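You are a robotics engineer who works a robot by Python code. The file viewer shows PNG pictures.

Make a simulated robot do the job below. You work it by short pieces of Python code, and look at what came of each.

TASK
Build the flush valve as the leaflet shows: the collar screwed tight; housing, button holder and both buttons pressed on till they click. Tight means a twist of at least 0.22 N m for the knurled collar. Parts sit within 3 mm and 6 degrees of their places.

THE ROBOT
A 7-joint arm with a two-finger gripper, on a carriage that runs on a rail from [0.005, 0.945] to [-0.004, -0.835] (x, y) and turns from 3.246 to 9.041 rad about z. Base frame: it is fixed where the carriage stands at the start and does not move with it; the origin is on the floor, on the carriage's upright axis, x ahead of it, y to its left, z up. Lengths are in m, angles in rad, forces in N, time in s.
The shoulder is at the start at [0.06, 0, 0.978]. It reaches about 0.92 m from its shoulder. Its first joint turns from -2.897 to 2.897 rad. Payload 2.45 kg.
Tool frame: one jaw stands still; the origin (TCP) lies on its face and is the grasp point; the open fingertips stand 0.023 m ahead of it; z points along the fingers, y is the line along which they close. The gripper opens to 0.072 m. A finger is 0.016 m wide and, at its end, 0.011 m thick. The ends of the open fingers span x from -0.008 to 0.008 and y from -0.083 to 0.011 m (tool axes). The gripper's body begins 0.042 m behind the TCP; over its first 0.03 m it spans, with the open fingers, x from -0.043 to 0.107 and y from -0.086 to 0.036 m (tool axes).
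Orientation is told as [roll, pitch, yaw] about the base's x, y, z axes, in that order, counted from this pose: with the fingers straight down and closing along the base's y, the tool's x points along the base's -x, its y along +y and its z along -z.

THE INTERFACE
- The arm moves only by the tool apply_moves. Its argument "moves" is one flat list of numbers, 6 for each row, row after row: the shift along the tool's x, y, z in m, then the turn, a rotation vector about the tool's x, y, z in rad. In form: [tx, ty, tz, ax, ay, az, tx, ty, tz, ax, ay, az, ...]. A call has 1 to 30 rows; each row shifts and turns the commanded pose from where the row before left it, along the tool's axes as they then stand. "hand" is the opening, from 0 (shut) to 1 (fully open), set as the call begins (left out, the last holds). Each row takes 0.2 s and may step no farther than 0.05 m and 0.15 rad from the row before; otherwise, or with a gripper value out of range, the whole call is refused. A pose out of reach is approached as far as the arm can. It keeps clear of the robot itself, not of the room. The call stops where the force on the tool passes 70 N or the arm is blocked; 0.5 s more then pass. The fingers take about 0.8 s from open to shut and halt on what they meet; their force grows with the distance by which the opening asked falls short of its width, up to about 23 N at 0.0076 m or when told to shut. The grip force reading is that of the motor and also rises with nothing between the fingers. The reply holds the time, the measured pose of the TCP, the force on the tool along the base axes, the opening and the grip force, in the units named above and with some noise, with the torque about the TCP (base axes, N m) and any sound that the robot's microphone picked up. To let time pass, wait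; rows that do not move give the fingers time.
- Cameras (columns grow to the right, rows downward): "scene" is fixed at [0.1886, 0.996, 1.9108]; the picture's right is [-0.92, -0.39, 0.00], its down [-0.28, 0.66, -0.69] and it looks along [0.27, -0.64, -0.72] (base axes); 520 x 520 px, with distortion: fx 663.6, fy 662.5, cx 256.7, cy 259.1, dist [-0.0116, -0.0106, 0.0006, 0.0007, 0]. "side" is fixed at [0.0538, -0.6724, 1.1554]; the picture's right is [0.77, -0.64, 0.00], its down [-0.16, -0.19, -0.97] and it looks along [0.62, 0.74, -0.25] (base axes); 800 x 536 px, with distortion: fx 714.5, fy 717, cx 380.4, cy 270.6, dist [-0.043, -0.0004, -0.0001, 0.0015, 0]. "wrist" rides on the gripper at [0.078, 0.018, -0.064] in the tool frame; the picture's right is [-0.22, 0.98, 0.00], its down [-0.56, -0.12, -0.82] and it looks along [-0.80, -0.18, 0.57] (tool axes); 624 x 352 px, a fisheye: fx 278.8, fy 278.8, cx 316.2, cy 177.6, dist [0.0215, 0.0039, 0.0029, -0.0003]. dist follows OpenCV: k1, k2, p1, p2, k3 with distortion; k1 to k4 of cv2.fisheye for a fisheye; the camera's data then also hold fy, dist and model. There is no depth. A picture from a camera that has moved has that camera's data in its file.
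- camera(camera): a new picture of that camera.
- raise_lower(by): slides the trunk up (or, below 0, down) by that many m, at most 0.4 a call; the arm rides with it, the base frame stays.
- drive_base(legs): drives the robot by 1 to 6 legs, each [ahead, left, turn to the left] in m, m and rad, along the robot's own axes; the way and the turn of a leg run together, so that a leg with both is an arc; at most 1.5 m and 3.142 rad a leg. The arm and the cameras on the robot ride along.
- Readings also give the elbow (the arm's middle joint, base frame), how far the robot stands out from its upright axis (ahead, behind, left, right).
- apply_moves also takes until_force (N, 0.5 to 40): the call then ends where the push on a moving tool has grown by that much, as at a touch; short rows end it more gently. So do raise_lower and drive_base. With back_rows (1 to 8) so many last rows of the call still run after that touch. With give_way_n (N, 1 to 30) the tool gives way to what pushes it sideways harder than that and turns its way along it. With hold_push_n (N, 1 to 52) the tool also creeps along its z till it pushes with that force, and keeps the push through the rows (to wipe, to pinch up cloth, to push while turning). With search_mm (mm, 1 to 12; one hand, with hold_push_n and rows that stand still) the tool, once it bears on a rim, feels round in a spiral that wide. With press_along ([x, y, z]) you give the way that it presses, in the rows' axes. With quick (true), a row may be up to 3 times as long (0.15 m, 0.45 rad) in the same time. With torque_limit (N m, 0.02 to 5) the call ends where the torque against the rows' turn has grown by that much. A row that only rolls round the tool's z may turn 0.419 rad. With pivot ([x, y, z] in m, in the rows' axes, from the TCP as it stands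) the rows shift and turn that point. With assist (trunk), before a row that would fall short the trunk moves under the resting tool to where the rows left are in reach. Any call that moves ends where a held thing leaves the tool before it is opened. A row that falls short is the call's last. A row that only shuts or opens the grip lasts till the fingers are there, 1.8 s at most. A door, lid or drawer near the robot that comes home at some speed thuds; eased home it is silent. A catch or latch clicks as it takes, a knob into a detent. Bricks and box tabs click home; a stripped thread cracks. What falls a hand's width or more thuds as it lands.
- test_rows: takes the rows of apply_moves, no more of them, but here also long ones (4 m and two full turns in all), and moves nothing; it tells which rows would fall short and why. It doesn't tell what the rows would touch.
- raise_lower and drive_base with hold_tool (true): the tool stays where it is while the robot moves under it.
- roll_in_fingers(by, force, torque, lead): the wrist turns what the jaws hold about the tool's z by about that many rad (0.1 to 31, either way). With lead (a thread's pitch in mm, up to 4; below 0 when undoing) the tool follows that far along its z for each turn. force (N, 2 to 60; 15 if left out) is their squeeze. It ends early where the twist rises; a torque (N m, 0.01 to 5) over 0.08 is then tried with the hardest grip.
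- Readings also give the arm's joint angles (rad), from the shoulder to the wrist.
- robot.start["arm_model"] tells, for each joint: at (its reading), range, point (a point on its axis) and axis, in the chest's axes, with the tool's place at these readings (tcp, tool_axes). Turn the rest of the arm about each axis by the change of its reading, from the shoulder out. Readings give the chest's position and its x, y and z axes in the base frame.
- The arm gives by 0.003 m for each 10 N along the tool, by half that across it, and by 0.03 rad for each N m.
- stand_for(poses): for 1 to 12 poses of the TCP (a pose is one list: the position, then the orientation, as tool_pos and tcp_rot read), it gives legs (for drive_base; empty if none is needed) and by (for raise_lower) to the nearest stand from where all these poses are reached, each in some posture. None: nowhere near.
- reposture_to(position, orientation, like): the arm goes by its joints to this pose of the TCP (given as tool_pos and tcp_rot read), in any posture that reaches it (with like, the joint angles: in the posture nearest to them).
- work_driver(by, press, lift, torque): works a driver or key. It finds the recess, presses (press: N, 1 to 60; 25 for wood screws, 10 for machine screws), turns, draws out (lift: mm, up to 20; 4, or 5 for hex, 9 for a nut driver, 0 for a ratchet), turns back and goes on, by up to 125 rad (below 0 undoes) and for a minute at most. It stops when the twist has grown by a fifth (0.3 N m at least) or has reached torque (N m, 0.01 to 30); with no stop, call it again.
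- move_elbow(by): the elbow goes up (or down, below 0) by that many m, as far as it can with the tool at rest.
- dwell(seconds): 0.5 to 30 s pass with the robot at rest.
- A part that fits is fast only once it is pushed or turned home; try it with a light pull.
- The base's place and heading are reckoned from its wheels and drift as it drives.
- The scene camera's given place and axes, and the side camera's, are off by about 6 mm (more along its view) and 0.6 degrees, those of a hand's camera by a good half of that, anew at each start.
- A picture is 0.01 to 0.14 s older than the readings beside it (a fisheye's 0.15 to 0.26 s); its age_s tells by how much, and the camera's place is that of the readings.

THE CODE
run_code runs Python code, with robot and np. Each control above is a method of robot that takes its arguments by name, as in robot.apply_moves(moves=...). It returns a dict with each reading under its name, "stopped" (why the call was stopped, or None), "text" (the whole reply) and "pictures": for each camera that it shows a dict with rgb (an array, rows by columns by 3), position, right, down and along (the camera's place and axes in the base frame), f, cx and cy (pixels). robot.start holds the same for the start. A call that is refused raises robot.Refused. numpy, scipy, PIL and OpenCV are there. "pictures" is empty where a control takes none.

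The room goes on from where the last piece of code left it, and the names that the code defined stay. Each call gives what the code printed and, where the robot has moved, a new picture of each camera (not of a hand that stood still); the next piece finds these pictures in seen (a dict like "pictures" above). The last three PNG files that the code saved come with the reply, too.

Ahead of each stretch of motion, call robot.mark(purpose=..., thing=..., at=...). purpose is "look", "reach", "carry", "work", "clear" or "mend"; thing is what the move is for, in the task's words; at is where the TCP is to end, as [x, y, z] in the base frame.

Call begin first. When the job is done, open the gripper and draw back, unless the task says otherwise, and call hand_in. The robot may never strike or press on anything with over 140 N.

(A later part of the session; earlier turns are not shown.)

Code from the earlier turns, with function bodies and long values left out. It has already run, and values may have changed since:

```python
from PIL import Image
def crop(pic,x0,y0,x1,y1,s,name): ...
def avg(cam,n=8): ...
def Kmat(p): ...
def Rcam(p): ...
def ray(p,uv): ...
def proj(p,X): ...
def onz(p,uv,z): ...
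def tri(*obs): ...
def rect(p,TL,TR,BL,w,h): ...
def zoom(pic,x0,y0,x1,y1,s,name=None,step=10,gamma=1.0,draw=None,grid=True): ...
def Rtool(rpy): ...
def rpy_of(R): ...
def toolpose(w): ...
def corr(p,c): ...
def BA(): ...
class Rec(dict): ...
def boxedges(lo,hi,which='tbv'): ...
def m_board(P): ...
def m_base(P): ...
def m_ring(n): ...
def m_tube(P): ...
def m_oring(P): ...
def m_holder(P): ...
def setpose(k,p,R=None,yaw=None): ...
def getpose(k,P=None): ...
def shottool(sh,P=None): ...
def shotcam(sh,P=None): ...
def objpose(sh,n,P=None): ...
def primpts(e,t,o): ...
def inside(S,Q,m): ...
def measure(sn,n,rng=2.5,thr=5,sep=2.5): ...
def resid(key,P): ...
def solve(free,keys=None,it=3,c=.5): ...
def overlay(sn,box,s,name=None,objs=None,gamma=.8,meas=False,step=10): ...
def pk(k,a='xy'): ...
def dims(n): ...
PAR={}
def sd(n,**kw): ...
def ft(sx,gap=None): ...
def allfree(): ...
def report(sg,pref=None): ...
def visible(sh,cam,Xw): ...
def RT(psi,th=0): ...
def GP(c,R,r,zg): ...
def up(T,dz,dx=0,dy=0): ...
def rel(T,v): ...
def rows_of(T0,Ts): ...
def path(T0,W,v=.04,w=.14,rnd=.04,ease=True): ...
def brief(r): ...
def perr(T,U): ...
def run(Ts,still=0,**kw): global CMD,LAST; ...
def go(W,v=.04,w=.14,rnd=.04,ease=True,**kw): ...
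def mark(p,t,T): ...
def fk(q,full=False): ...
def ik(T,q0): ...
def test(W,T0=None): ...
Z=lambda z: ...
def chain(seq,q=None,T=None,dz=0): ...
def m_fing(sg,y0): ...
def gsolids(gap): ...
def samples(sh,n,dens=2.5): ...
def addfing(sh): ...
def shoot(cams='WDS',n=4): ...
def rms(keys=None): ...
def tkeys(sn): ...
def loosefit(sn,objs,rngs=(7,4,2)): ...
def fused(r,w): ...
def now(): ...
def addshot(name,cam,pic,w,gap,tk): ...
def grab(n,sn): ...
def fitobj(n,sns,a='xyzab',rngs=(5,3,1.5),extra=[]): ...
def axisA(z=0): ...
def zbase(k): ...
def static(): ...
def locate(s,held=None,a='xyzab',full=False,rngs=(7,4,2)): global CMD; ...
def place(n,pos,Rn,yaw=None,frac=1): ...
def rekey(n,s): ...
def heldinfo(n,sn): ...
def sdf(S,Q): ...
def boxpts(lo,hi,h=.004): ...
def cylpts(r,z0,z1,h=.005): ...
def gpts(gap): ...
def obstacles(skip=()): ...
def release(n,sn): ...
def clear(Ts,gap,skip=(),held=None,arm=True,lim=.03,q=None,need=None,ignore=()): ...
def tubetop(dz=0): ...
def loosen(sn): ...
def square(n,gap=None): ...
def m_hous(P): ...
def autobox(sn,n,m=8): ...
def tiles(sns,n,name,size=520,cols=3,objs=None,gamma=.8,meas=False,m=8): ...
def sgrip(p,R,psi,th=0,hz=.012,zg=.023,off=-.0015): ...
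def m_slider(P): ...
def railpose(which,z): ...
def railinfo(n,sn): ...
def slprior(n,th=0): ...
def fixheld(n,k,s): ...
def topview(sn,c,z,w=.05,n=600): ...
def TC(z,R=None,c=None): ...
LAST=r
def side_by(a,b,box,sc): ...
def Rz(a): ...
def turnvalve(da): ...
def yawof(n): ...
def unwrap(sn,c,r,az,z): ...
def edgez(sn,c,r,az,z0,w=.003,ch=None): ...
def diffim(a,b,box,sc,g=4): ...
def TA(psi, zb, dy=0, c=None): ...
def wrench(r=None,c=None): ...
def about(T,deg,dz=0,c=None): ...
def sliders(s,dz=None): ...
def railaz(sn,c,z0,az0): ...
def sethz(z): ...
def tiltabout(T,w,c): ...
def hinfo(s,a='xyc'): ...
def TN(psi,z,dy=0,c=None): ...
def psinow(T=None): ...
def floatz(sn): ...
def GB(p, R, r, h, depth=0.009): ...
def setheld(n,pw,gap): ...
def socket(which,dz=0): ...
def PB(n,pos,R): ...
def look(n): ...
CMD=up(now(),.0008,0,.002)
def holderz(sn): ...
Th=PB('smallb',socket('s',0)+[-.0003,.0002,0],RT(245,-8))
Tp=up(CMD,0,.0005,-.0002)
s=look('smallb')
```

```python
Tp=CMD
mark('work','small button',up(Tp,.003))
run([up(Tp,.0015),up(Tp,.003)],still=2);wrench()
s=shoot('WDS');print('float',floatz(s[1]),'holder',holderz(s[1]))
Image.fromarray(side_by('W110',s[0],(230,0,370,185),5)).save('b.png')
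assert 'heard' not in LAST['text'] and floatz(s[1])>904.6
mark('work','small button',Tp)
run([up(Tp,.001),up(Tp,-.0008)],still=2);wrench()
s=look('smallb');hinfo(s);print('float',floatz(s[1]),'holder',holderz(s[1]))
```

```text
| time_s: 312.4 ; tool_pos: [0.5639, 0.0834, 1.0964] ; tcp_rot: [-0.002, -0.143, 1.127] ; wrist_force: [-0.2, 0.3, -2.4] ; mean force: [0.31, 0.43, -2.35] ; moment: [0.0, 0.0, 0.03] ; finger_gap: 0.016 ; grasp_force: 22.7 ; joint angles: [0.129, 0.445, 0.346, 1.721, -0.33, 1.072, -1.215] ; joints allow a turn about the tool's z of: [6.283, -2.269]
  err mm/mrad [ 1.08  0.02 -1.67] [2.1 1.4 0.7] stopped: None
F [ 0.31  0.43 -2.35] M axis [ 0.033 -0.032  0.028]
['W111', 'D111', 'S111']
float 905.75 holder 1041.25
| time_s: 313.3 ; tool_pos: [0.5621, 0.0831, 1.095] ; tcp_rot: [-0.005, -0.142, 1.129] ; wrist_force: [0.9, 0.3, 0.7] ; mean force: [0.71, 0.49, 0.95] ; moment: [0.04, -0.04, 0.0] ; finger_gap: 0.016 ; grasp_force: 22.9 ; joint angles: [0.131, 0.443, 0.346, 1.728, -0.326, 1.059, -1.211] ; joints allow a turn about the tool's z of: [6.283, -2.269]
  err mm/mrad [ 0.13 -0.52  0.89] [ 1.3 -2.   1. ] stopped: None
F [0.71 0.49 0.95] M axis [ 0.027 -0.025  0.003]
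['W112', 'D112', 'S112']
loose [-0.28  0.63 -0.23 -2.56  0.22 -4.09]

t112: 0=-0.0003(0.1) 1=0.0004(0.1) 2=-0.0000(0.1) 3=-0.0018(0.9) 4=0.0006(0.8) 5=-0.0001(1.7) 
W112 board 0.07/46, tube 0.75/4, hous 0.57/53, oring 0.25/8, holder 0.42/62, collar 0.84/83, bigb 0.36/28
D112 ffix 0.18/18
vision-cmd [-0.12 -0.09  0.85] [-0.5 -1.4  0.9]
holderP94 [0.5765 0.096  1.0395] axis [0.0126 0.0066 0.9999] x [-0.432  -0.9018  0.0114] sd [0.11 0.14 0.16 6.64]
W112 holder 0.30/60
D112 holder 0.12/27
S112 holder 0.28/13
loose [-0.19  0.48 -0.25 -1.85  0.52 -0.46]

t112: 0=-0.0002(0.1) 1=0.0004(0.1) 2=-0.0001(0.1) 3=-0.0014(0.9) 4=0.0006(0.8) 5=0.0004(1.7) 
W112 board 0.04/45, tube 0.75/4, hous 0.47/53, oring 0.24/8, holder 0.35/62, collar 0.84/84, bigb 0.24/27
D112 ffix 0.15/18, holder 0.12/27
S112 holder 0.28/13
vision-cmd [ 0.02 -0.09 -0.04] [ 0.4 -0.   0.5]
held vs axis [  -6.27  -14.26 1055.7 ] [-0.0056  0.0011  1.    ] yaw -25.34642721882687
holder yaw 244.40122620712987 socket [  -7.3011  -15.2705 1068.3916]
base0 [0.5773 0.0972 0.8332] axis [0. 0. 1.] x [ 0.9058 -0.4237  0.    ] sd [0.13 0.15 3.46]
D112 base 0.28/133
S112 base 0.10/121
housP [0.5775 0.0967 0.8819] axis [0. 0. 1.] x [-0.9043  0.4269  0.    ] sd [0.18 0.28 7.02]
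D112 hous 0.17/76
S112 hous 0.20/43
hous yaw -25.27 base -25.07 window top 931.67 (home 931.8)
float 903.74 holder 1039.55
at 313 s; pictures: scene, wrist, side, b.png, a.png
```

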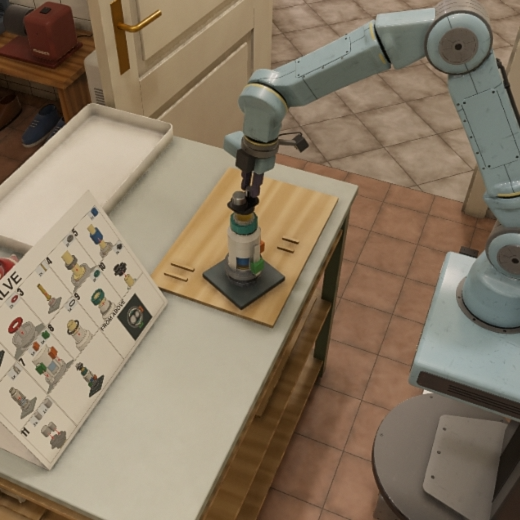

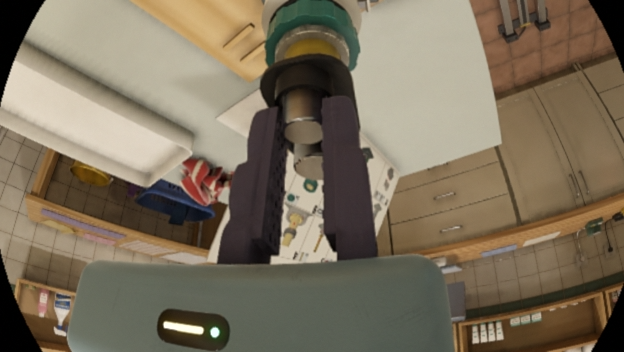

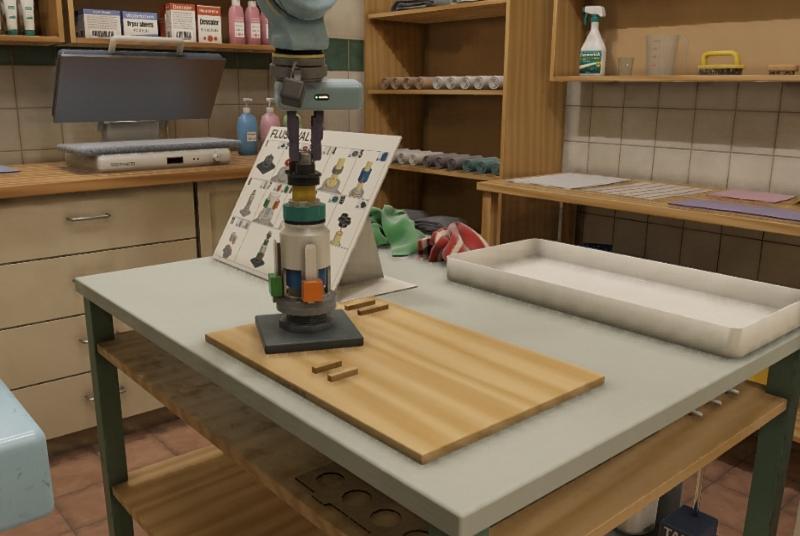

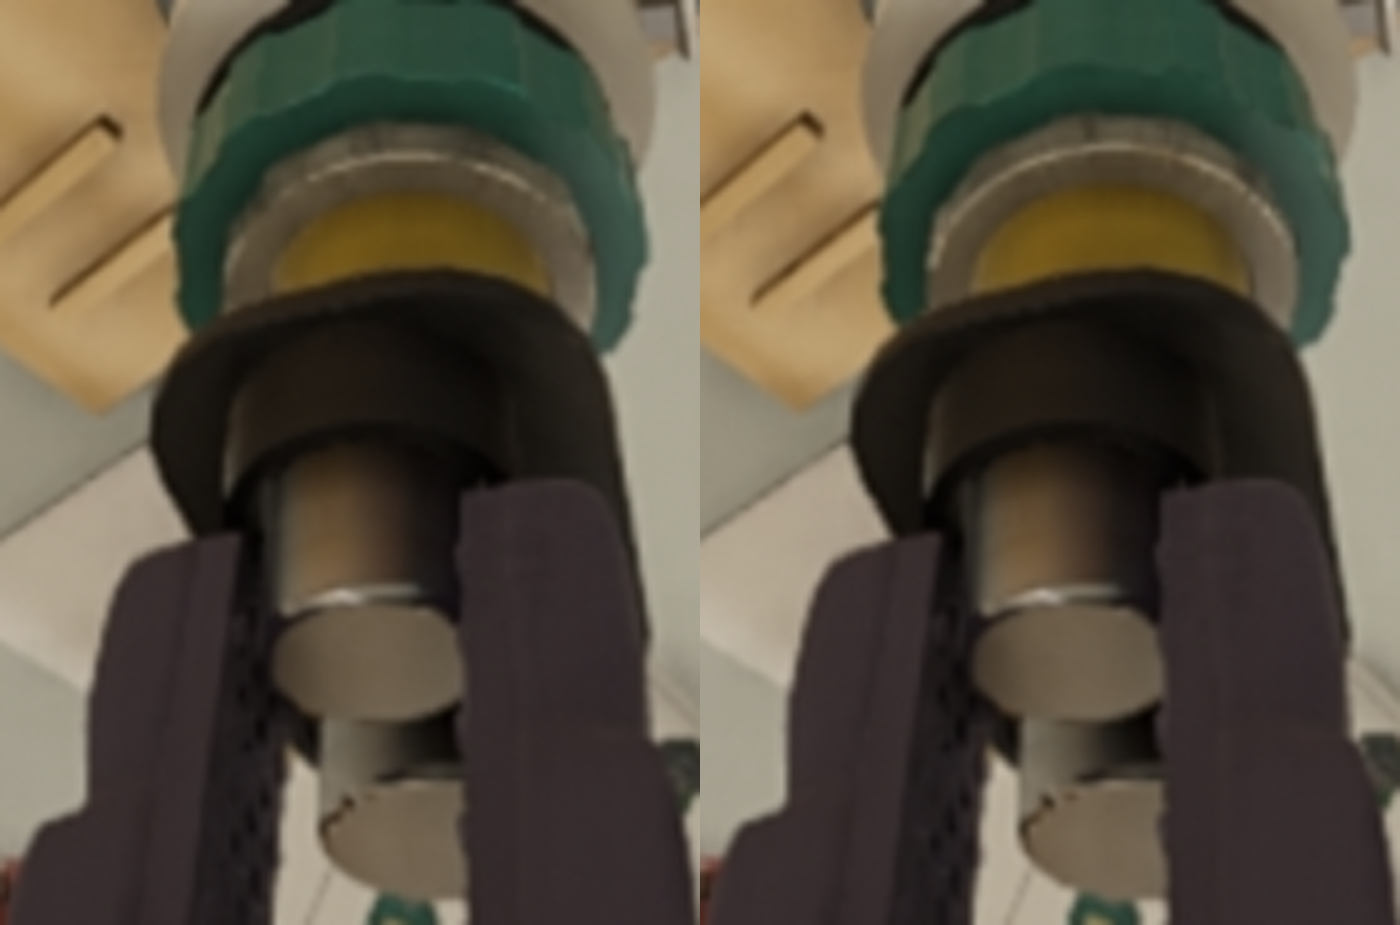

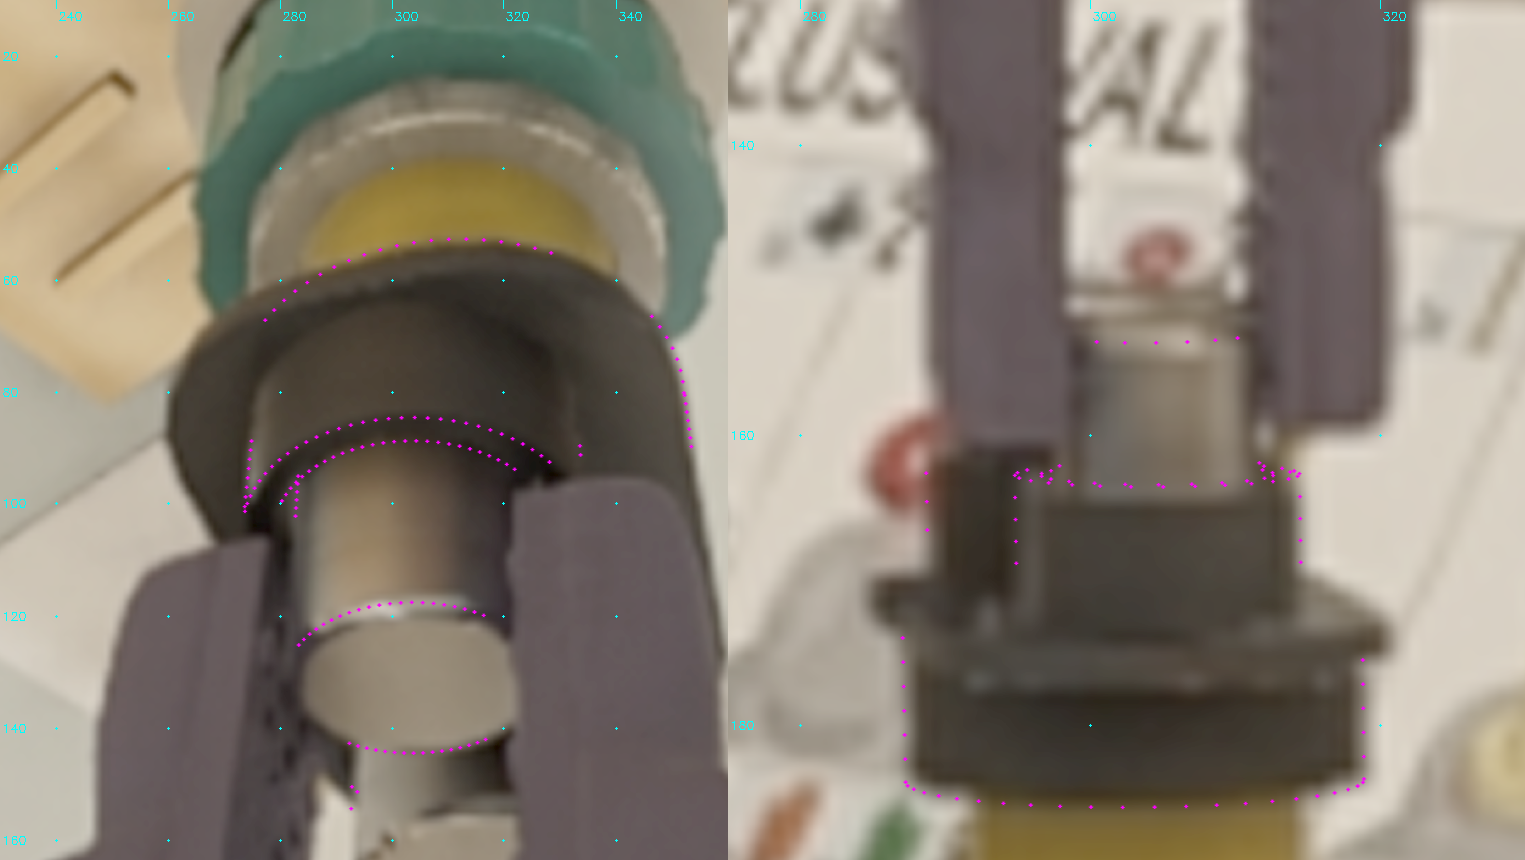

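```python
Tv=CMD
release('smallb',s[0])
G=gpts(.05)
for g,Q in G.items(): print(g,np.round(Q.min(0),3),np.round(Q.max(0),3))
cc=np.array([.5775,.0970])
def TH(psi,th,z,r,rad=0,dy=0):
    R=RT(psi,th);u=np.array([np.cos(np.radians(psi)),np.sin(np.radians(psi)),0])
    return GP(np.r_[cc,z]+rad*u,R,r+dy,.023)
for name,args,gap in [('neck',(245,-70,1.0212,.0203,-.005),.0406),('neck',(200,-70,1.0212,.0203,-.005),.0406),('neck',(170,-60,1.0205,.0203,-.005),.0406),('body',(290,-55,.969,.0328,-.004),.0656),('body',(200,-55,.969,.0328,-.004),.0656),('body',(290,-65,.969,.0328,-.004),.0656),('collar',(245,-50,1.003,.0267,-.004),.0534),('collar',(245,-60,1.003,.0267,-.004),.0534)]:
    T=TH(*args);print(name,args[:2]);
    q=np.array(LAST['joint angles'])
    for V in path(CMD,[T],.05,.15,ease=False): q,e=ik(up(V,-.09),q)
    clear([T,up(T,.005)],gap,q=q,lim=.02)
```

```text
ffix [-0.008  0.    -0.042] [0.008 0.016 0.023]
fmov [-0.008 -0.066 -0.042] [ 0.008 -0.05   0.023]
body [-0.02 -0.08 -0.08] [ 0.02   0.033 -0.042]
box [-0.044 -0.017 -0.09 ] [-0.02   0.017 -0.052]
cam [ 0.03  -0.001 -0.1  ] [ 0.112  0.04  -0.047]
wrist [-0.045 -0.045 -0.14 ] [ 0.045  0.045 -0.08 ]
neck (245, -70)
q [ 1.02  1.2   1.35  2.13  0.42  0.12 -1.87] ikerr 0.000 minq6 0.11 n 2 fmov-hous -0.8@0; ffix-hous -0.6@0; ffix-holder 0.5@1; fmov-holder 1.0@1; ffix-collar 1.7@0; fmov-collar 1.7@0; ffix-tube 4.4@1; fmov-tube 5.3@0; fmov-smallb 16.8@1; ffix-smallb 16.9@1; ffix-oring 18.6@0; fmov-oring 18.6@0; body-holder 19.5@0
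neck (200, -70)
q [ 0.66  0.81  1.05  2.41  0.46 -1.15 -0.45] ikerr 0.000 minq6 1.15 n 2 fmov-hous -1.0@0; ffix-hous -0.4@0; fmov-holder 0.4@1; ffix-holder 1.2@1; ffix-collar 1.7@0; fmov-collar 1.7@0; ffix-tube 4.5@1; fmov-tube 5.2@0; fmov-smallb 12.5@1; body-holder 14.9@0; ffix-bigb 16.7@1; ffix-oring 18.6@0; fmov-oring 18.6@0
neck (170, -60)
q [-0.58  0.48 -0.23  2.27  0.91 -0.77 -0.  ] ikerr 0.000 minq6 0.77 n 2 fmov-hous -1.0@0; fmov-holder -0.7@1; ffix-hous -0.4@0; ffix-holder 1.0@1; ffix-collar 1.6@0; fmov-collar 1.6@0; ffix-tube 4.6@1; fmov-tube 5.0@0; fmov-smallb 9.9@1; ffix-bigb 10.5@1; ffix-oring 18.5@0; fmov-oring 18.5@0; body-holder 18.8@0
body (290, -55)
q [ 0.67  1.01  0.89  1.68 -0.13  1.23 -2.35] ikerr 0.000 minq6 1.22 n 2 ffix-hous -0.6@0; fmov-hous -0.4@0; box-holder 4.1@1; ffix-oring 6.2@1; fmov-oring 6.4@1; fmov-collar 6.8@1; ffix-collar 7.0@1; box-smallb 13.2@1; ffix-float 14.1@0; fmov-float 14.4@0; body-collar 15.2@0; body-hous 16.9@0; ffix-tube 17.1@0; fmov-tube 17.6@1
body (200, -55)
q [ 0.39  0.68  0.74  2.35  0.46 -0.84 -0.39] ikerr 0.000 minq6 0.84 n 2 fmov-hous -0.8@1; ffix-hous -0.2@0; ffix-collar 5.9@1; ffix-oring 6.0@1; fmov-oring 6.5@1; fmov-collar 7.5@1; ffix-float 14.0@0; body-collar 14.5@0; box-holder 14.5@0; fmov-float 14.6@0; ffix-tube 17.0@1; body-hous 17.0@0; fmov-tube 17.7@0
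body (290, -65)
q [ 0.71  1.11  0.94  1.65 -0.1   1.31 -2.42] ikerr 0.000 minq6 1.30 n 2 ffix-hous -0.6@0; fmov-hous -0.4@0; ffix-oring 7.2@1; fmov-oring 7.3@1; fmov-collar 8.8@1; ffix-collar 8.9@1; ffix-float 13.5@0; fmov-float 13.8@0; box-holder 16.0@1; ffix-tube 17.1@0; fmov-tube 17.6@1; body-collar 19.8@0
collar (245, -50)
q [ 0.84  0.83  1.1   2.1   0.34  0.24 -1.64] ikerr 0.000 minq6 0.23 n 2 ffix-collar -1.5@0; fmov-collar -0.4@0; ffix-oring 1.8@0; fmov-oring 1.8@0; body-holder 3.5@0; fmov-hous 5.6@0; ffix-hous 5.8@0; box-smallb 6.6@0; body-smallb 8.7@1; box-holder 9.3@0; ffix-holder 9.5@1; fmov-holder 10.2@1; ffix-tube 10.8@1; fmov-tube 11.7@0; body-tube 19.4@0
collar (245, -60)
q [ 0.95  1.03  1.24  2.14  0.38  0.14 -1.75] ikerr 0.000 minq6 0.13 n 2 ffix-collar -1.5@0; fmov-collar -0.4@0; ffix-oring 1.0@0; fmov-oring 1.0@0; fmov-hous 5.2@0; ffix-hous 5.2@0; ffix-tube 10.8@1; fmov-tube 11.7@0; body-holder 12.0@1; ffix-holder 14.4@1; fmov-holder 14.8@1; box-holder 14.9@0; box-smallb 16.6@0; body-smallb 18.1@1
at 313 s; pictures: none, as the robot has not moved
```

```python
PS,TT=298,-76
zt=1.0138+.008*np.sin(np.radians(76))
Tg=TH(PS,TT,zt-.0012,.0205,-.007)
pre=TH(PS,TT,zt+.006,.0205,.030,.008)
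Ts0=[rel(Tv,(0,.0003,0)),rel(Tv,(0,.0018,0)),rel(up(Tv,.002),(0,.005,0))]
W=[rel(up(Tv,.022),(.006,.006,0)),TH(262,-28,1.085,.0205,.065,.004),TH(288,-64,1.045,.0205,.065,.008),pre]
Ts=Ts0+path(Ts0[-1],W,.03,.14,.015)
q=clear(Ts[2:],.058,lim=.03)
clear(path(pre,[rel(Tg,(0,.006,0))],.006,.1),.058,q=q,lim=.02)
clear([Tg,up(Tg,.005)],.0406,q=q,lim=.02)
print(test(W+[Tg]))
```

```text
q [ 0.66  1.15  0.9   1.39 -0.21  1.83 -2.65] ikerr 0.000 minq6 1.04 n 15 ffix-smallb 4.5@0; ffix-holder 5.3@0; ffix-bigb 12.4@0; ffix-collar 17.7@14; fmov-collar 18.0@14; fmov-holder 21.2@14; ffix-hous 21.3@14; fmov-hous 22.1@14; ffix-tube 23.2@0; fmov-tube 25.7@14; ffix-oring 29.4@14; fmov-oring 29.9@14
q [ 0.64  1.12  0.9   1.49 -0.12  1.7  -2.62] ikerr 0.000 minq6 1.70 n 9 ffix-collar 0.6@8; fmov-collar 3.7@7; ffix-hous 5.4@8; ffix-holder 9.4@8; fmov-hous 10.2@6; ffix-tube 10.8@8; fmov-holder 14.5@4; fmov-tube 15.7@5; ffix-oring 17.5@8; fmov-oring 18.2@8; body-holder 18.3@8
q [ 0.63  1.12  0.91  1.47 -0.12  1.71 -2.61] ikerr 0.000 minq6 1.70 n 2 fmov-hous -0.8@0; ffix-hous -0.6@0; ffix-collar 0.6@0; fmov-collar 0.6@0; ffix-holder 2.2@1; fmov-holder 2.9@1; ffix-tube 4.8@0; fmov-tube 4.8@1; ffix-smallb 16.0@1; ffix-oring 17.5@0; fmov-oring 17.5@0; fmov-bigb 18.0@1; body-holder 18.4@0
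every row is in reach
None
at 313 s; pictures: scene, wrist, side
```

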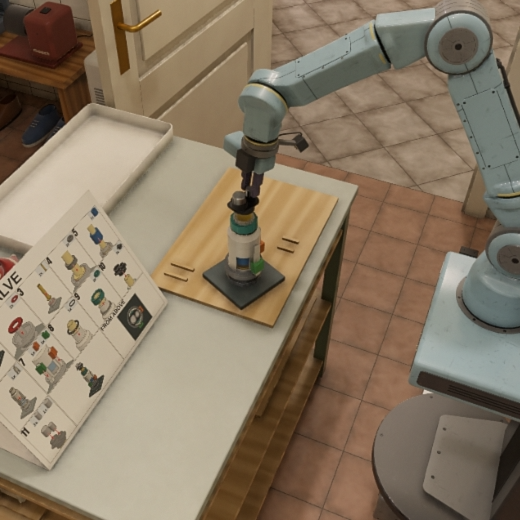

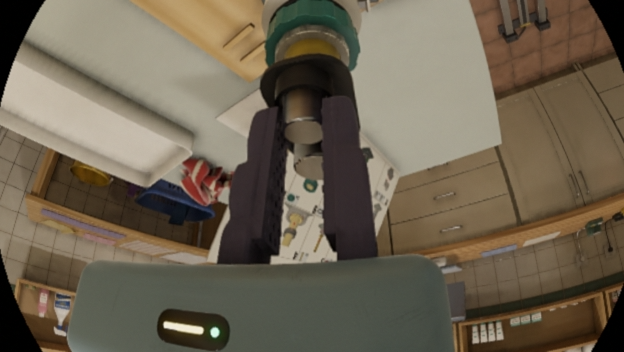

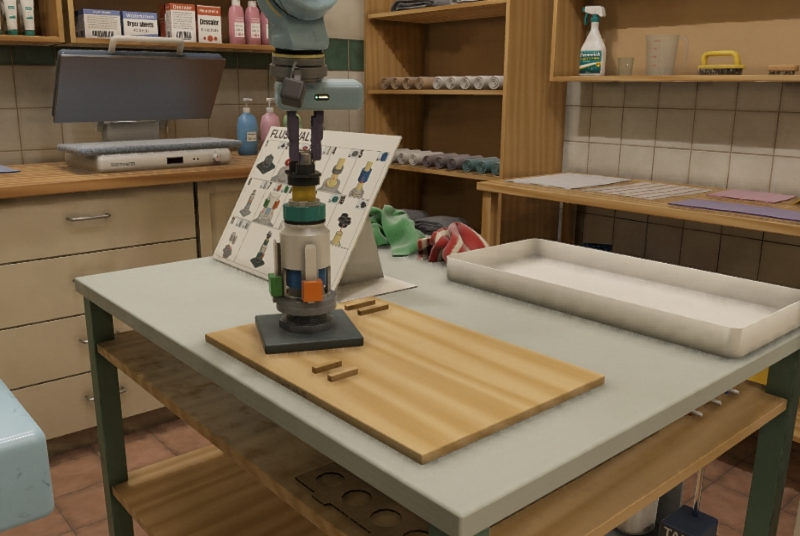

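```python
mark('clear','small button',W[0])
mark('mend','housing',Tg)
run(Ts,still=2,hand=.058/.072)
s=shoot('WDS');hinfo(s);fitobj('holder',s[1:],'xyzc',(3,2,1.5));print(yawof('holder')%360);locate(s)
print('float',floatz(s[1]),'holder',holderz(s[1]))
Image.fromarray(overlay(s[0],(150,0,450,300),3.3,objs=['hous','collar','tube','holder','oring'],gamma=.7,step=20)).save('a.png')
```

```text
| time_s: 317.9 ; tool_pos: [0.5766, 0.0372, 1.0334] ; tcp_rot: [0.02, -1.33, 2.043] ; wrist_force: [0.9, -0.3, 0.7] ; mean force: [-0.42, 0.17, 0.36] ; moment: [0.01, -0.01, 0.01] ; finger_gap: 0.0576 ; grasp_force: 0.1 ; joint angles: [0.66, 1.143, 0.897, 1.395, -0.204, 1.836, -2.656] ; joints allow a turn about the tool's z of: [6.283, -1.047]
  err mm/mrad [-0.49  0.08  0.31] [1.6 5.8 1.4] stopped: None
['W113', 'D113', 'S113']
base0 [0.5773 0.0971 0.8332] axis [0. 0. 1.] x [ 0.9057 -0.424   0.    ] sd [0.13 0.15 3.48]
D113 base 0.29/132
S113 base 0.12/120
housP [0.5778 0.0971 0.8819] axis [0. 0. 1.] x [-0.9315  0.3638  0.    ] sd [0.18 0.28 8.34]
D113 hous 0.19/73
S113 hous 0.28/43
hous yaw -21.33 base -25.08 window top 931.61 (home 931.8)
holderP94 [0.5778 0.0974 1.0395] axis [0.0126 0.0066 0.9999] x [-0.4328 -0.9014  0.0114] sd [ 0.32  0.46  0.2  15.88]
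D113 holder 0.11/24
S113 holder 0.17/11
244.3502594561748
loose [-0.09  0.68 -0.99  2.99  5.23  3.97]

t113: 0=-0.0003(0.1) 1=0.0006(0.1) 2=-0.0009(0.1) 3=0.0004(1.5) 4=0.0038(0.8) 5=0.0007(1.8) 
D113 base 0.29/132, hous 0.19/73, holder 0.11/24, ffix 0.47/15
S113 base 0.12/120, hous 0.28/43, holder 0.17/11
W113 tube 0.61/10, hous 0.08/23, oring 0.22/64, holder 0.81/65, collar 0.60/98, bigb 0.28/14, smallb 0.11/10
vision-cmd [-0.76  0.67 -0.61] [2.  9.6 2.1]
float 903.96 holder 1039.16
at 318 s; pictures: scene, wrist, side, a.png
```

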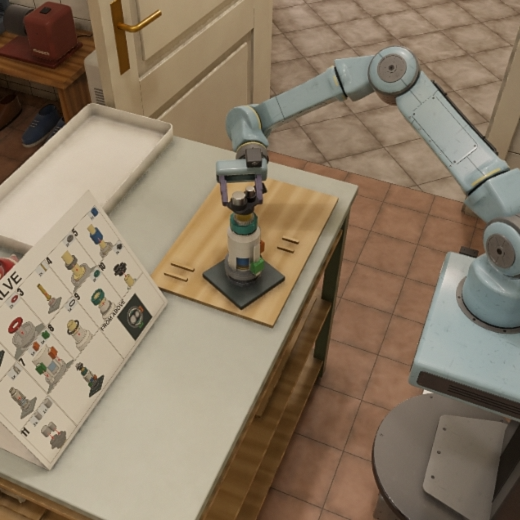

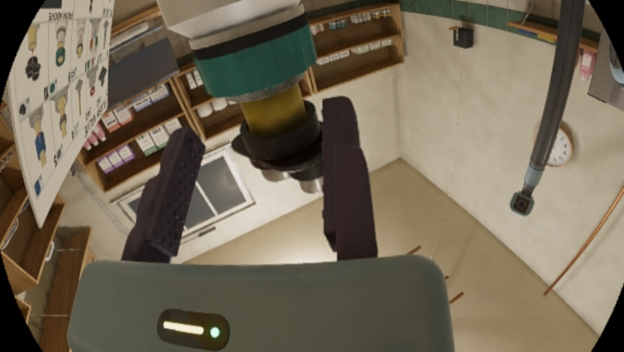

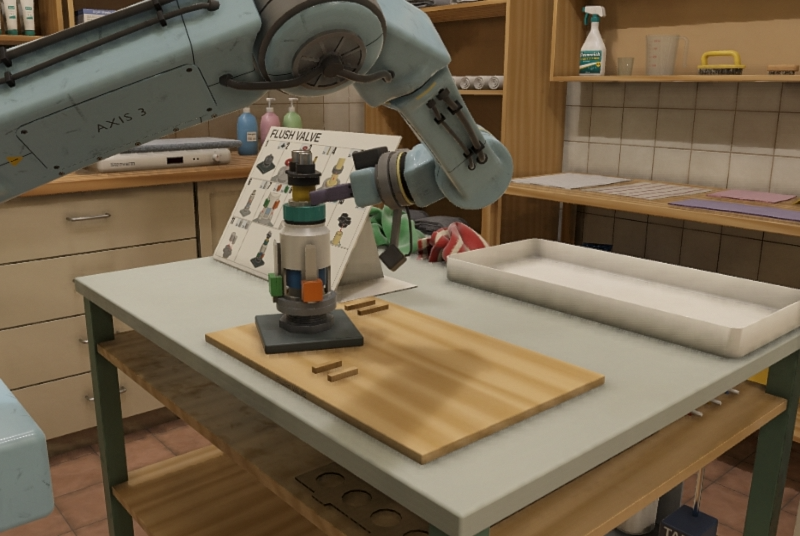

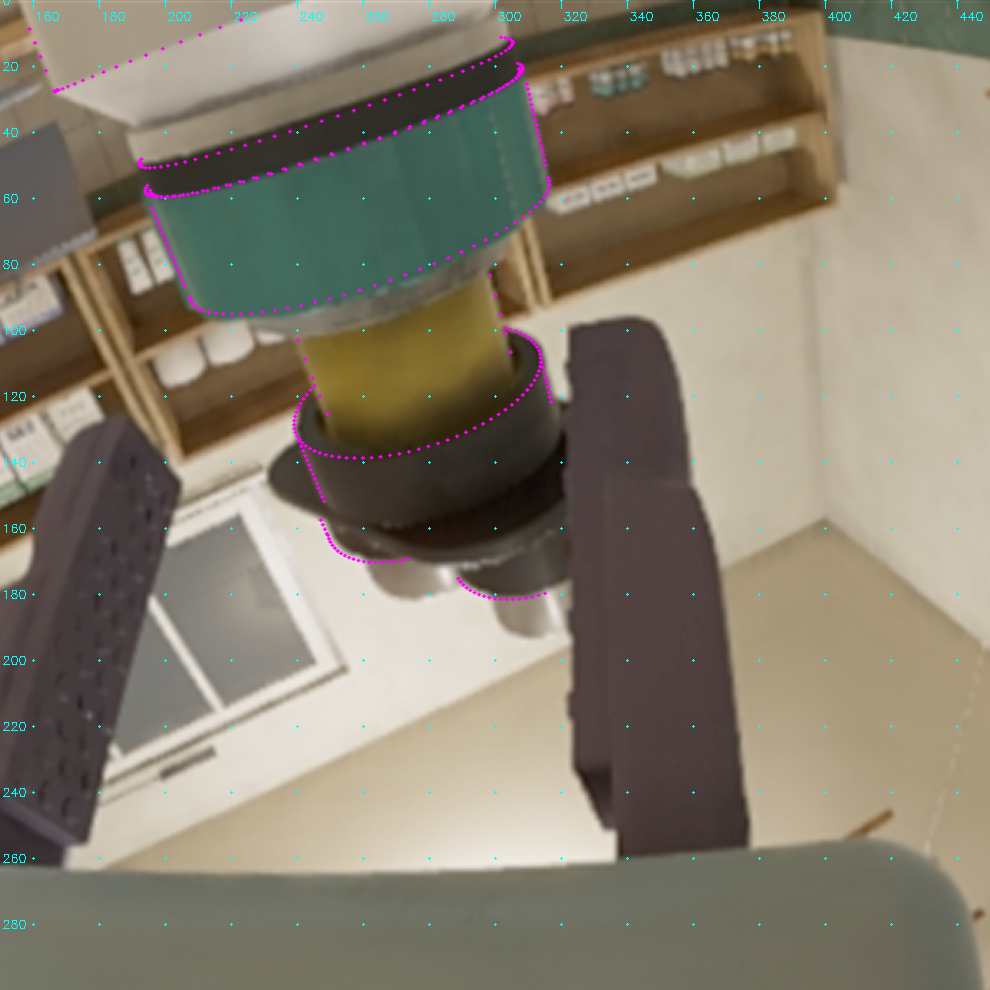

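```python
setpose('housP',(0,0,.8819-PAR['board0:z']),yaw=np.radians(155))
Image.fromarray(diffim('D112','D113',(260,135,345,325),5)).save('b.png')
Tg=TH(PS,TT,zt-.0003,.0205,-.007)
go([TH(PS,TT,zt+.004,.0205,.008,.007),TH(PS,TT,zt+.0028,.0205,-.006,.005)],.012,.1,.004,still=2,hand=.053/.072);wrench()
s=shoot('WDS');locate(s);sliders(s[1:])
print('target in tool',(Tg[0]-CMD[0])@CMD[1],'world',Tg[0]-CMD[0])
clear([CMD],.053,lim=.02)
Image.fromarray(np.hstack([overlay(s[0],(150,0,400,250),3.3,objs=['hous','collar','tube','holder','oring'],gamma=.7,step=20)[:820],overlay(s[1],(270,145,360,235),9.2,objs=['collar','holder'],gamma=.7,step=20)[:820]])).save('a.png')
```

```text
| time_s: 319.4 ; tool_pos: [0.5637, 0.0698, 1.0301] ; tcp_rot: [-0.014, -1.321, 2.074] ; wrist_force: [0.8, 0.2, 0.0] ; mean force: [0.14, 0.02, -0.1] ; moment: [0.02, 0.03, -0.01] ; finger_gap: 0.0528 ; grasp_force: 0.1 ; joint angles: [0.637, 1.117, 0.901, 1.484, -0.12, 1.709, -2.621] ; joints allow a turn about the tool's z of: [6.283, -1.222]
  err mm/mrad [ 0.89 -0.43  0.45] [-3.1 -4.9  0.8] stopped: None
F [ 0.14  0.02 -0.1 ] M axis [ 0.023  0.029 -0.006]
['W114', 'D114', 'S114']
loose [-0.19  1.11 -0.49  7.34  3.14  2.79]

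t114: 0=-0.0002(0.1) 1=0.0011(0.1) 2=-0.0005(0.0) 3=0.0033(1.3) 4=0.0036(0.7) 5=0.0004(1.8) 
W114 tube 0.82/8, hous 0.13/30, oring 0.69/72, holder 0.62/48, collar 0.59/105, bigb 0.30/8, smallb 0.25/6
D114 ffix 0.57/15
vision-cmd [ 0.65  0.7  -0.04] [ 0.2 -1.3  1.3]
greenP [0.5418 0.1127 0.8937] axis [0. 0. 1.] x [ 0.9063 -0.4226  0.    ] sd [0.28 0.41 0.32]
D114 green 0.10/11
S114 green 0.44/18
orangeP [0.5612 0.0581 0.8939] axis [0. 0. 1.] x [0.4226 0.9063 0.    ] sd [0.32 0.47 0.32]
D114 orange 0.32/11
S114 orange 0.12/10
slider yaws [-23.66 -22.45]
target in tool [ 0.0028 -0.0041  0.0014] world [ 0.0033  0.0025 -0.0031]
q [ 0.64  1.12  0.9   1.48 -0.12  1.71 -2.62] ikerr 0.000 minq6 1.71 n 1 ffix-hous 3.5@0; ffix-collar 4.6@0; fmov-collar 4.7@0; ffix-holder 6.6@0; fmov-hous 7.5@0; fmov-holder 8.7@0; ffix-tube 8.9@0; fmov-tube 13.2@0; ffix-smallb 18.1@0; body-holder 19.7@0
at 319 s; pictures: scene, wrist, side, b.png, a.png
```

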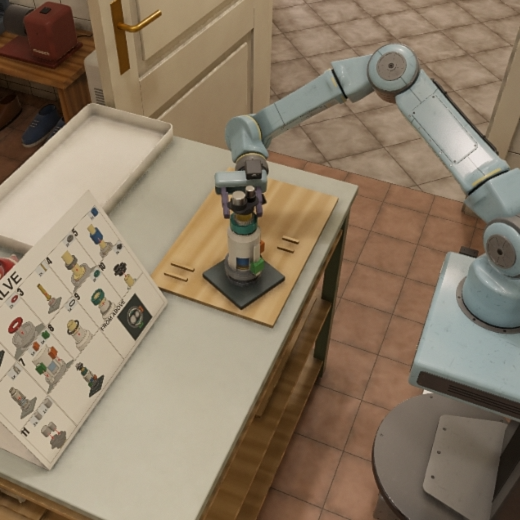

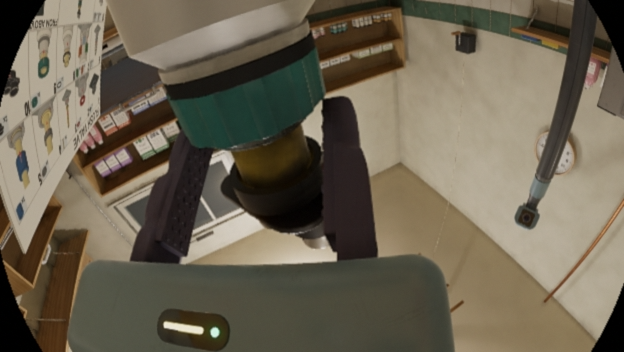

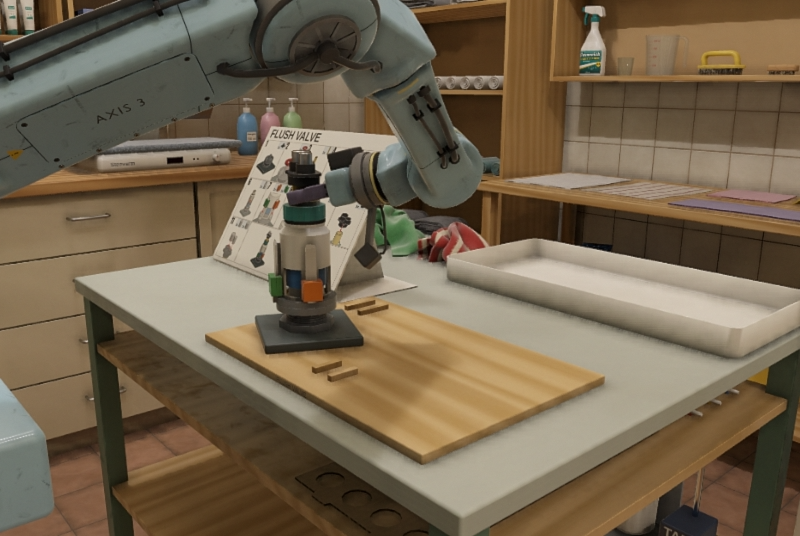

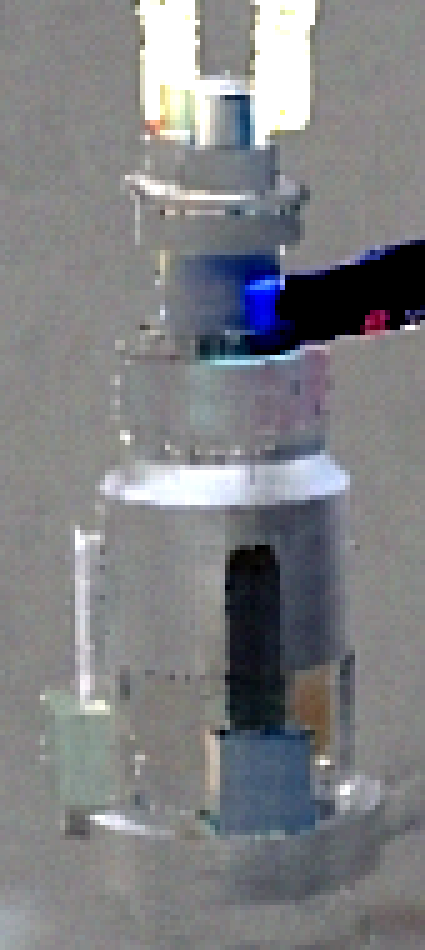

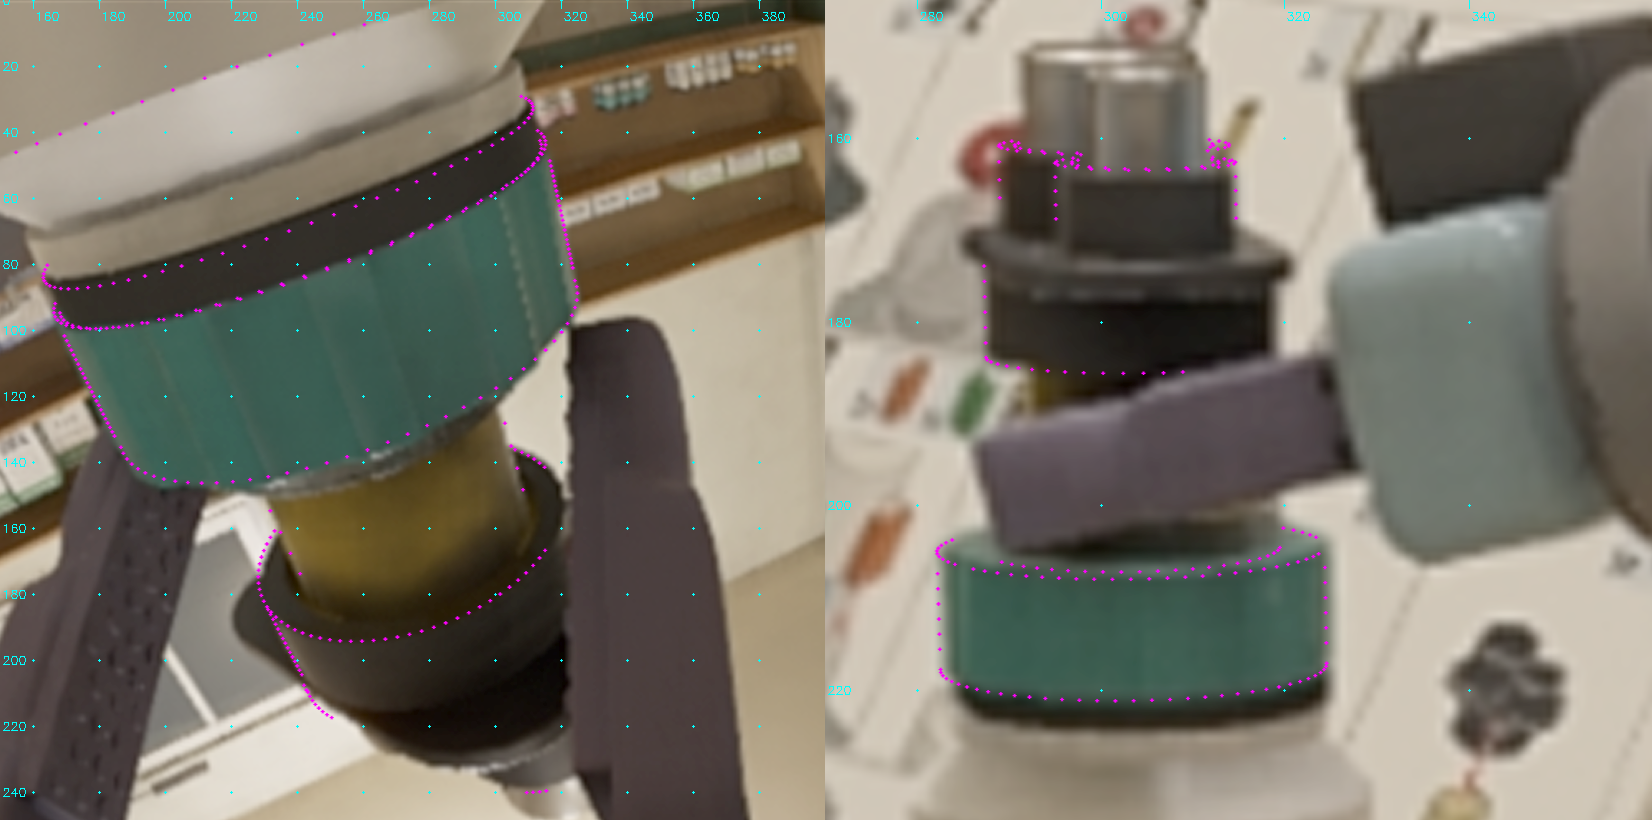

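```python
Tg=TH(PS,TT,zt-.0005,.0205,-.007)
run([rel(Tg,(-.0005,.0012,0)),Tg],still=3,hand=0);wrench()
s=shoot('WDS');hinfo(s,'xy');Cs=CMD;locate(s);print('target in tool',(Tg[0]-CMD[0])@CMD[1]);Tv=CMD
run([up(Tv,.0012),up(Tv,.0024)],still=2);wrench()
s=shoot('WDS');hinfo(s,'xyz');print('float',floatz(s[1]))
Image.fromarray(overlay(s[1],(255,145,360,325),6,objs=['collar','holder','base'],gamma=.7,step=20)).save('a.png')
```

```text
| time_s: 320.5 ; tool_pos: [0.566, 0.0736, 1.0264] ; tcp_rot: [-0.024, -1.325, 2.082] ; wrist_force: [3.5, 1.5, 4.0] ; mean force: [3.09, 1.1, 3.92] ; moment: [-0.03, -0.03, -0.01] ; finger_gap: 0.0407 ; grasp_force: 22.5 ; joint angles: [0.628, 1.127, 0.901, 1.475, -0.115, 1.702, -2.62] ; joints allow a turn about the tool's z of: [6.283, -1.222] ; heard: snap
  err mm/mrad [-0.51  0.16  0.25] [ 2.2 -5.7 -1.2] stopped: None
F [3.09 1.1  3.92] M axis [-0.122  0.015  0.05 ]
['W115', 'D115', 'S115']
base0 [0.5774 0.0971 0.8332] axis [0. 0. 1.] x [ 0.9057 -0.4239  0.    ] sd [0.13 0.15 3.5 ]
D115 base 0.33/132
S115 base 0.12/122
housP [0.5773 0.0972 0.8819] axis [0. 0. 1.] x [-0.9063  0.4226  0.    ] sd [0.17 0.26]
D115 hous 0.14/63
S115 hous 0.18/43
hous yaw -25.0 base -25.08 window top 931.57 (home 931.8)
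loose [ -0.18   1.28  -0.06   3.34   0.18 -22.16]

t115: 0=0.0003(0.1) 1=0.0010(0.1) 2=-0.0001(0.0) 3=0.0017(1.4) 4=0.0012(0.7) 5=-0.0012(2.0) 
D115 base 0.33/132, hous 0.14/63, ffix 0.57/14
S115 base 0.12/122, hous 0.18/43
W115 tube 1.17/5, hous 0.16/35, oring 0.75/69, holder 0.29/39, collar 0.51/104, bigb 0.51/8
vision-cmd [-0.18  1.2   0.19] [ 3.8 -4.5 -2.5]
target in tool [ 0.0005  0.0004 -0.0011]
| time_s: 321.4 ; tool_pos: [0.566, 0.0736, 1.0265] ; tcp_rot: [-0.025, -1.322, 2.08] ; wrist_force: [1.4, 3.0, -4.7] ; mean force: [1.99, 3.32, -4.66] ; moment: [0.04, -0.01, -0.07] ; finger_gap: 0.0407 ; grasp_force: 22.5 ; joint angles: [0.63, 1.126, 0.901, 1.477, -0.117, 1.7, -2.62] ; joints allow a turn about the tool's z of: [6.283, -1.222]
  err mm/mrad [-0.44 -1.26 -2.48] [-4.  -2.6 -0.3] stopped: None
F [ 1.99  3.32 -4.66] M axis [ 0.149 -0.064 -0.062]
['W116', 'D116', 'S116']
base0 [0.5773 0.0971 0.8332] axis [0. 0. 1.] x [ 0.9055 -0.4244  0.    ] sd [0.13 0.15 3.47]
D116 base 0.31/132
S116 base 0.13/122
housP [0.5773 0.0971 0.8819] axis [0. 0. 1.] x [-0.9063  0.4226  0.    ] sd [0.18 0.26 0.24]
D116 hous 0.13/63
S116 hous 0.21/44
hous yaw -25.0 base -25.11 window top 931.66 (home 931.8)
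float 903.91
at 321 s; pictures: scene, wrist, side, a.png
```

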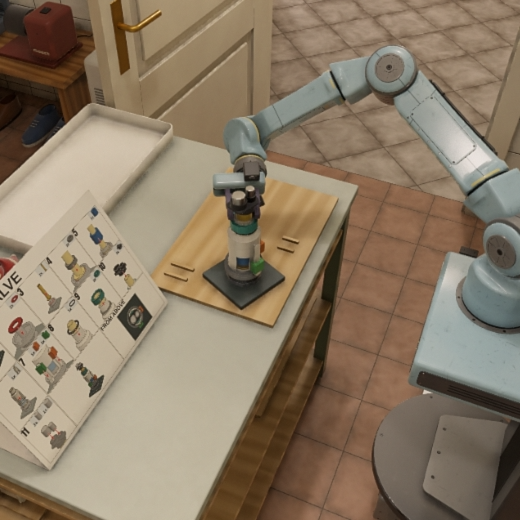

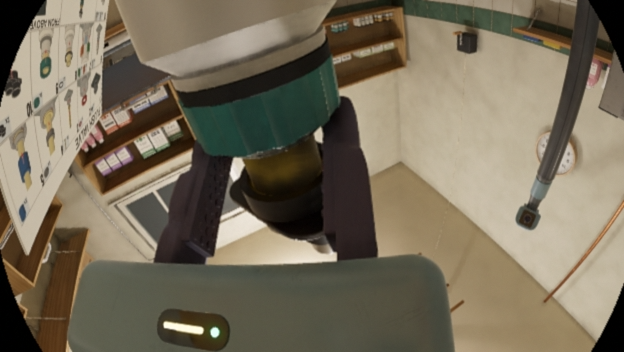

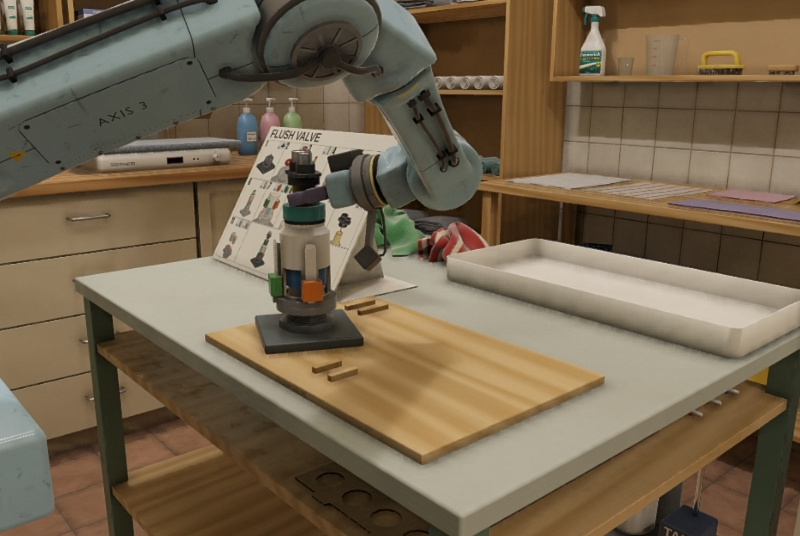

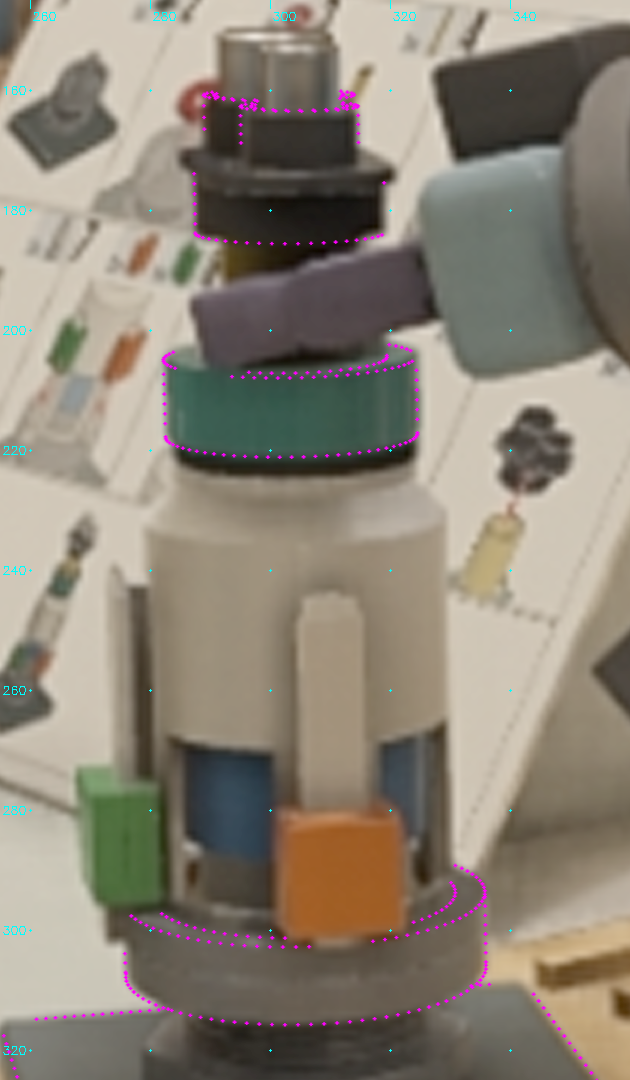

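```python
out=TH(PS,-62,zt+.06,.0205,.15,.008)
mark('clear','housing',out)
run([up(Tv,.0011,.0002,.0003)],still=1,hand=.038/.072);wrench()
assert 'heard' not in LAST['text']
Ts0=[rel(up(Tv,.0013),(0,.0012,0)),rel(up(Tv,.003),(0,.005,0)),TH(PS,TT,zt+.004,.0205,-.002,.008)]
Ts=Ts0+path(Ts0[-1],[TH(PS,TT,zt+.006,.0205,.05,.008),out],.025,.12,.02)
clear(Ts[1:],.066,need=.003,lim=.02)
run(Ts,still=2,hand=1);wrench()
print(LAST['text'])
```

```text
| time_s: 321.9 ; tool_pos: [0.5658, 0.0735, 1.0265] ; tcp_rot: [-0.023, -1.322, 2.08] ; wrist_force: [2.0, 2.8, -1.8] ; moment: [-0.04, -0.01, -0.01] ; finger_gap: 0.0411 ; grasp_force: 10.4 ; joint angles: [0.63, 1.126, 0.901, 1.477, -0.117, 1.7, -2.62] ; joints allow a turn about the tool's z of: [6.283, -1.222]
  err mm/mrad [-0.88 -1.81 -0.84] [-4.6 -2.4  0.6] stopped: None
F [ 2.   2.8 -1.8] M axis [ 0.002 -0.031  0.004]
q [ 0.63  1.13  0.88  0.92 -0.68  2.34 -2.84] ikerr 0.000 minq6 1.69 n 11 ffix-hous 3.8@0; ffix-collar 4.5@0; ffix-holder 6.8@0; ffix-tube 9.3@0; fmov-collar 11.3@1; fmov-hous 16.7@1; fmov-holder 17.2@1; body-holder 17.9@0; ffix-smallb 18.0@0
| time_s: 324.8 ; tool_pos: [0.6325, -0.0687, 1.0946] ; tcp_rot: [0.009, -1.081, 2.049] ; wrist_force: [0.2, 0.0, 0.5] ; mean force: [-0.41, 0.13, 0.26] ; moment: [0.0, 0.0, -0.01] ; finger_gap: 0.0721 ; grasp_force: 0.0 ; joint angles: [0.641, 1.155, 0.944, 0.906, -0.735, 2.347, -2.805] ; joints allow a turn about the tool's z of: [6.283, -0.349]
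  err mm/mrad [ 0.24 -2.32  2.31] [-3.3  2.5 -3.9] stopped: None
F [-0.41  0.13  0.26] M axis [-0.043 -0.014 -0.071]
time_s: 324.8
tool_pos: [0.6325, -0.0687, 1.0946]
tcp_rot: [0.009, -1.081, 2.049]
wrist_force: [0.2, 0.0, 0.5]
mean force: [-0.41, 0.13, 0.26]
moment: [0.0, 0.0, -0.01]
finger_gap: 0.0721
grasp_force: 0.0
joint angles: [0.641, 1.155, 0.944, 0.906, -0.735, 2.347, -2.805]
elbow: [0.3834, -0.202, 1.2114]
joints allow a turn about the tool's z of: [6.283, -0.349]
trunk travel left (down, up): [-0.551, 0.039]
robot x, y, heading: [-0.0055, -0.0025, -0.002]
stands out: [0.775, 0.228, 1.155, 1.046]
chest position: [-0.0006, 0.0006, 1.0677]
chest axes: [[1.0, 0.0, 0.0001], [0.0, 1.0, -0.0001], [-0.0001, 0.0001, 1.0]]
at 325 s; pictures: scene, wrist, side
```

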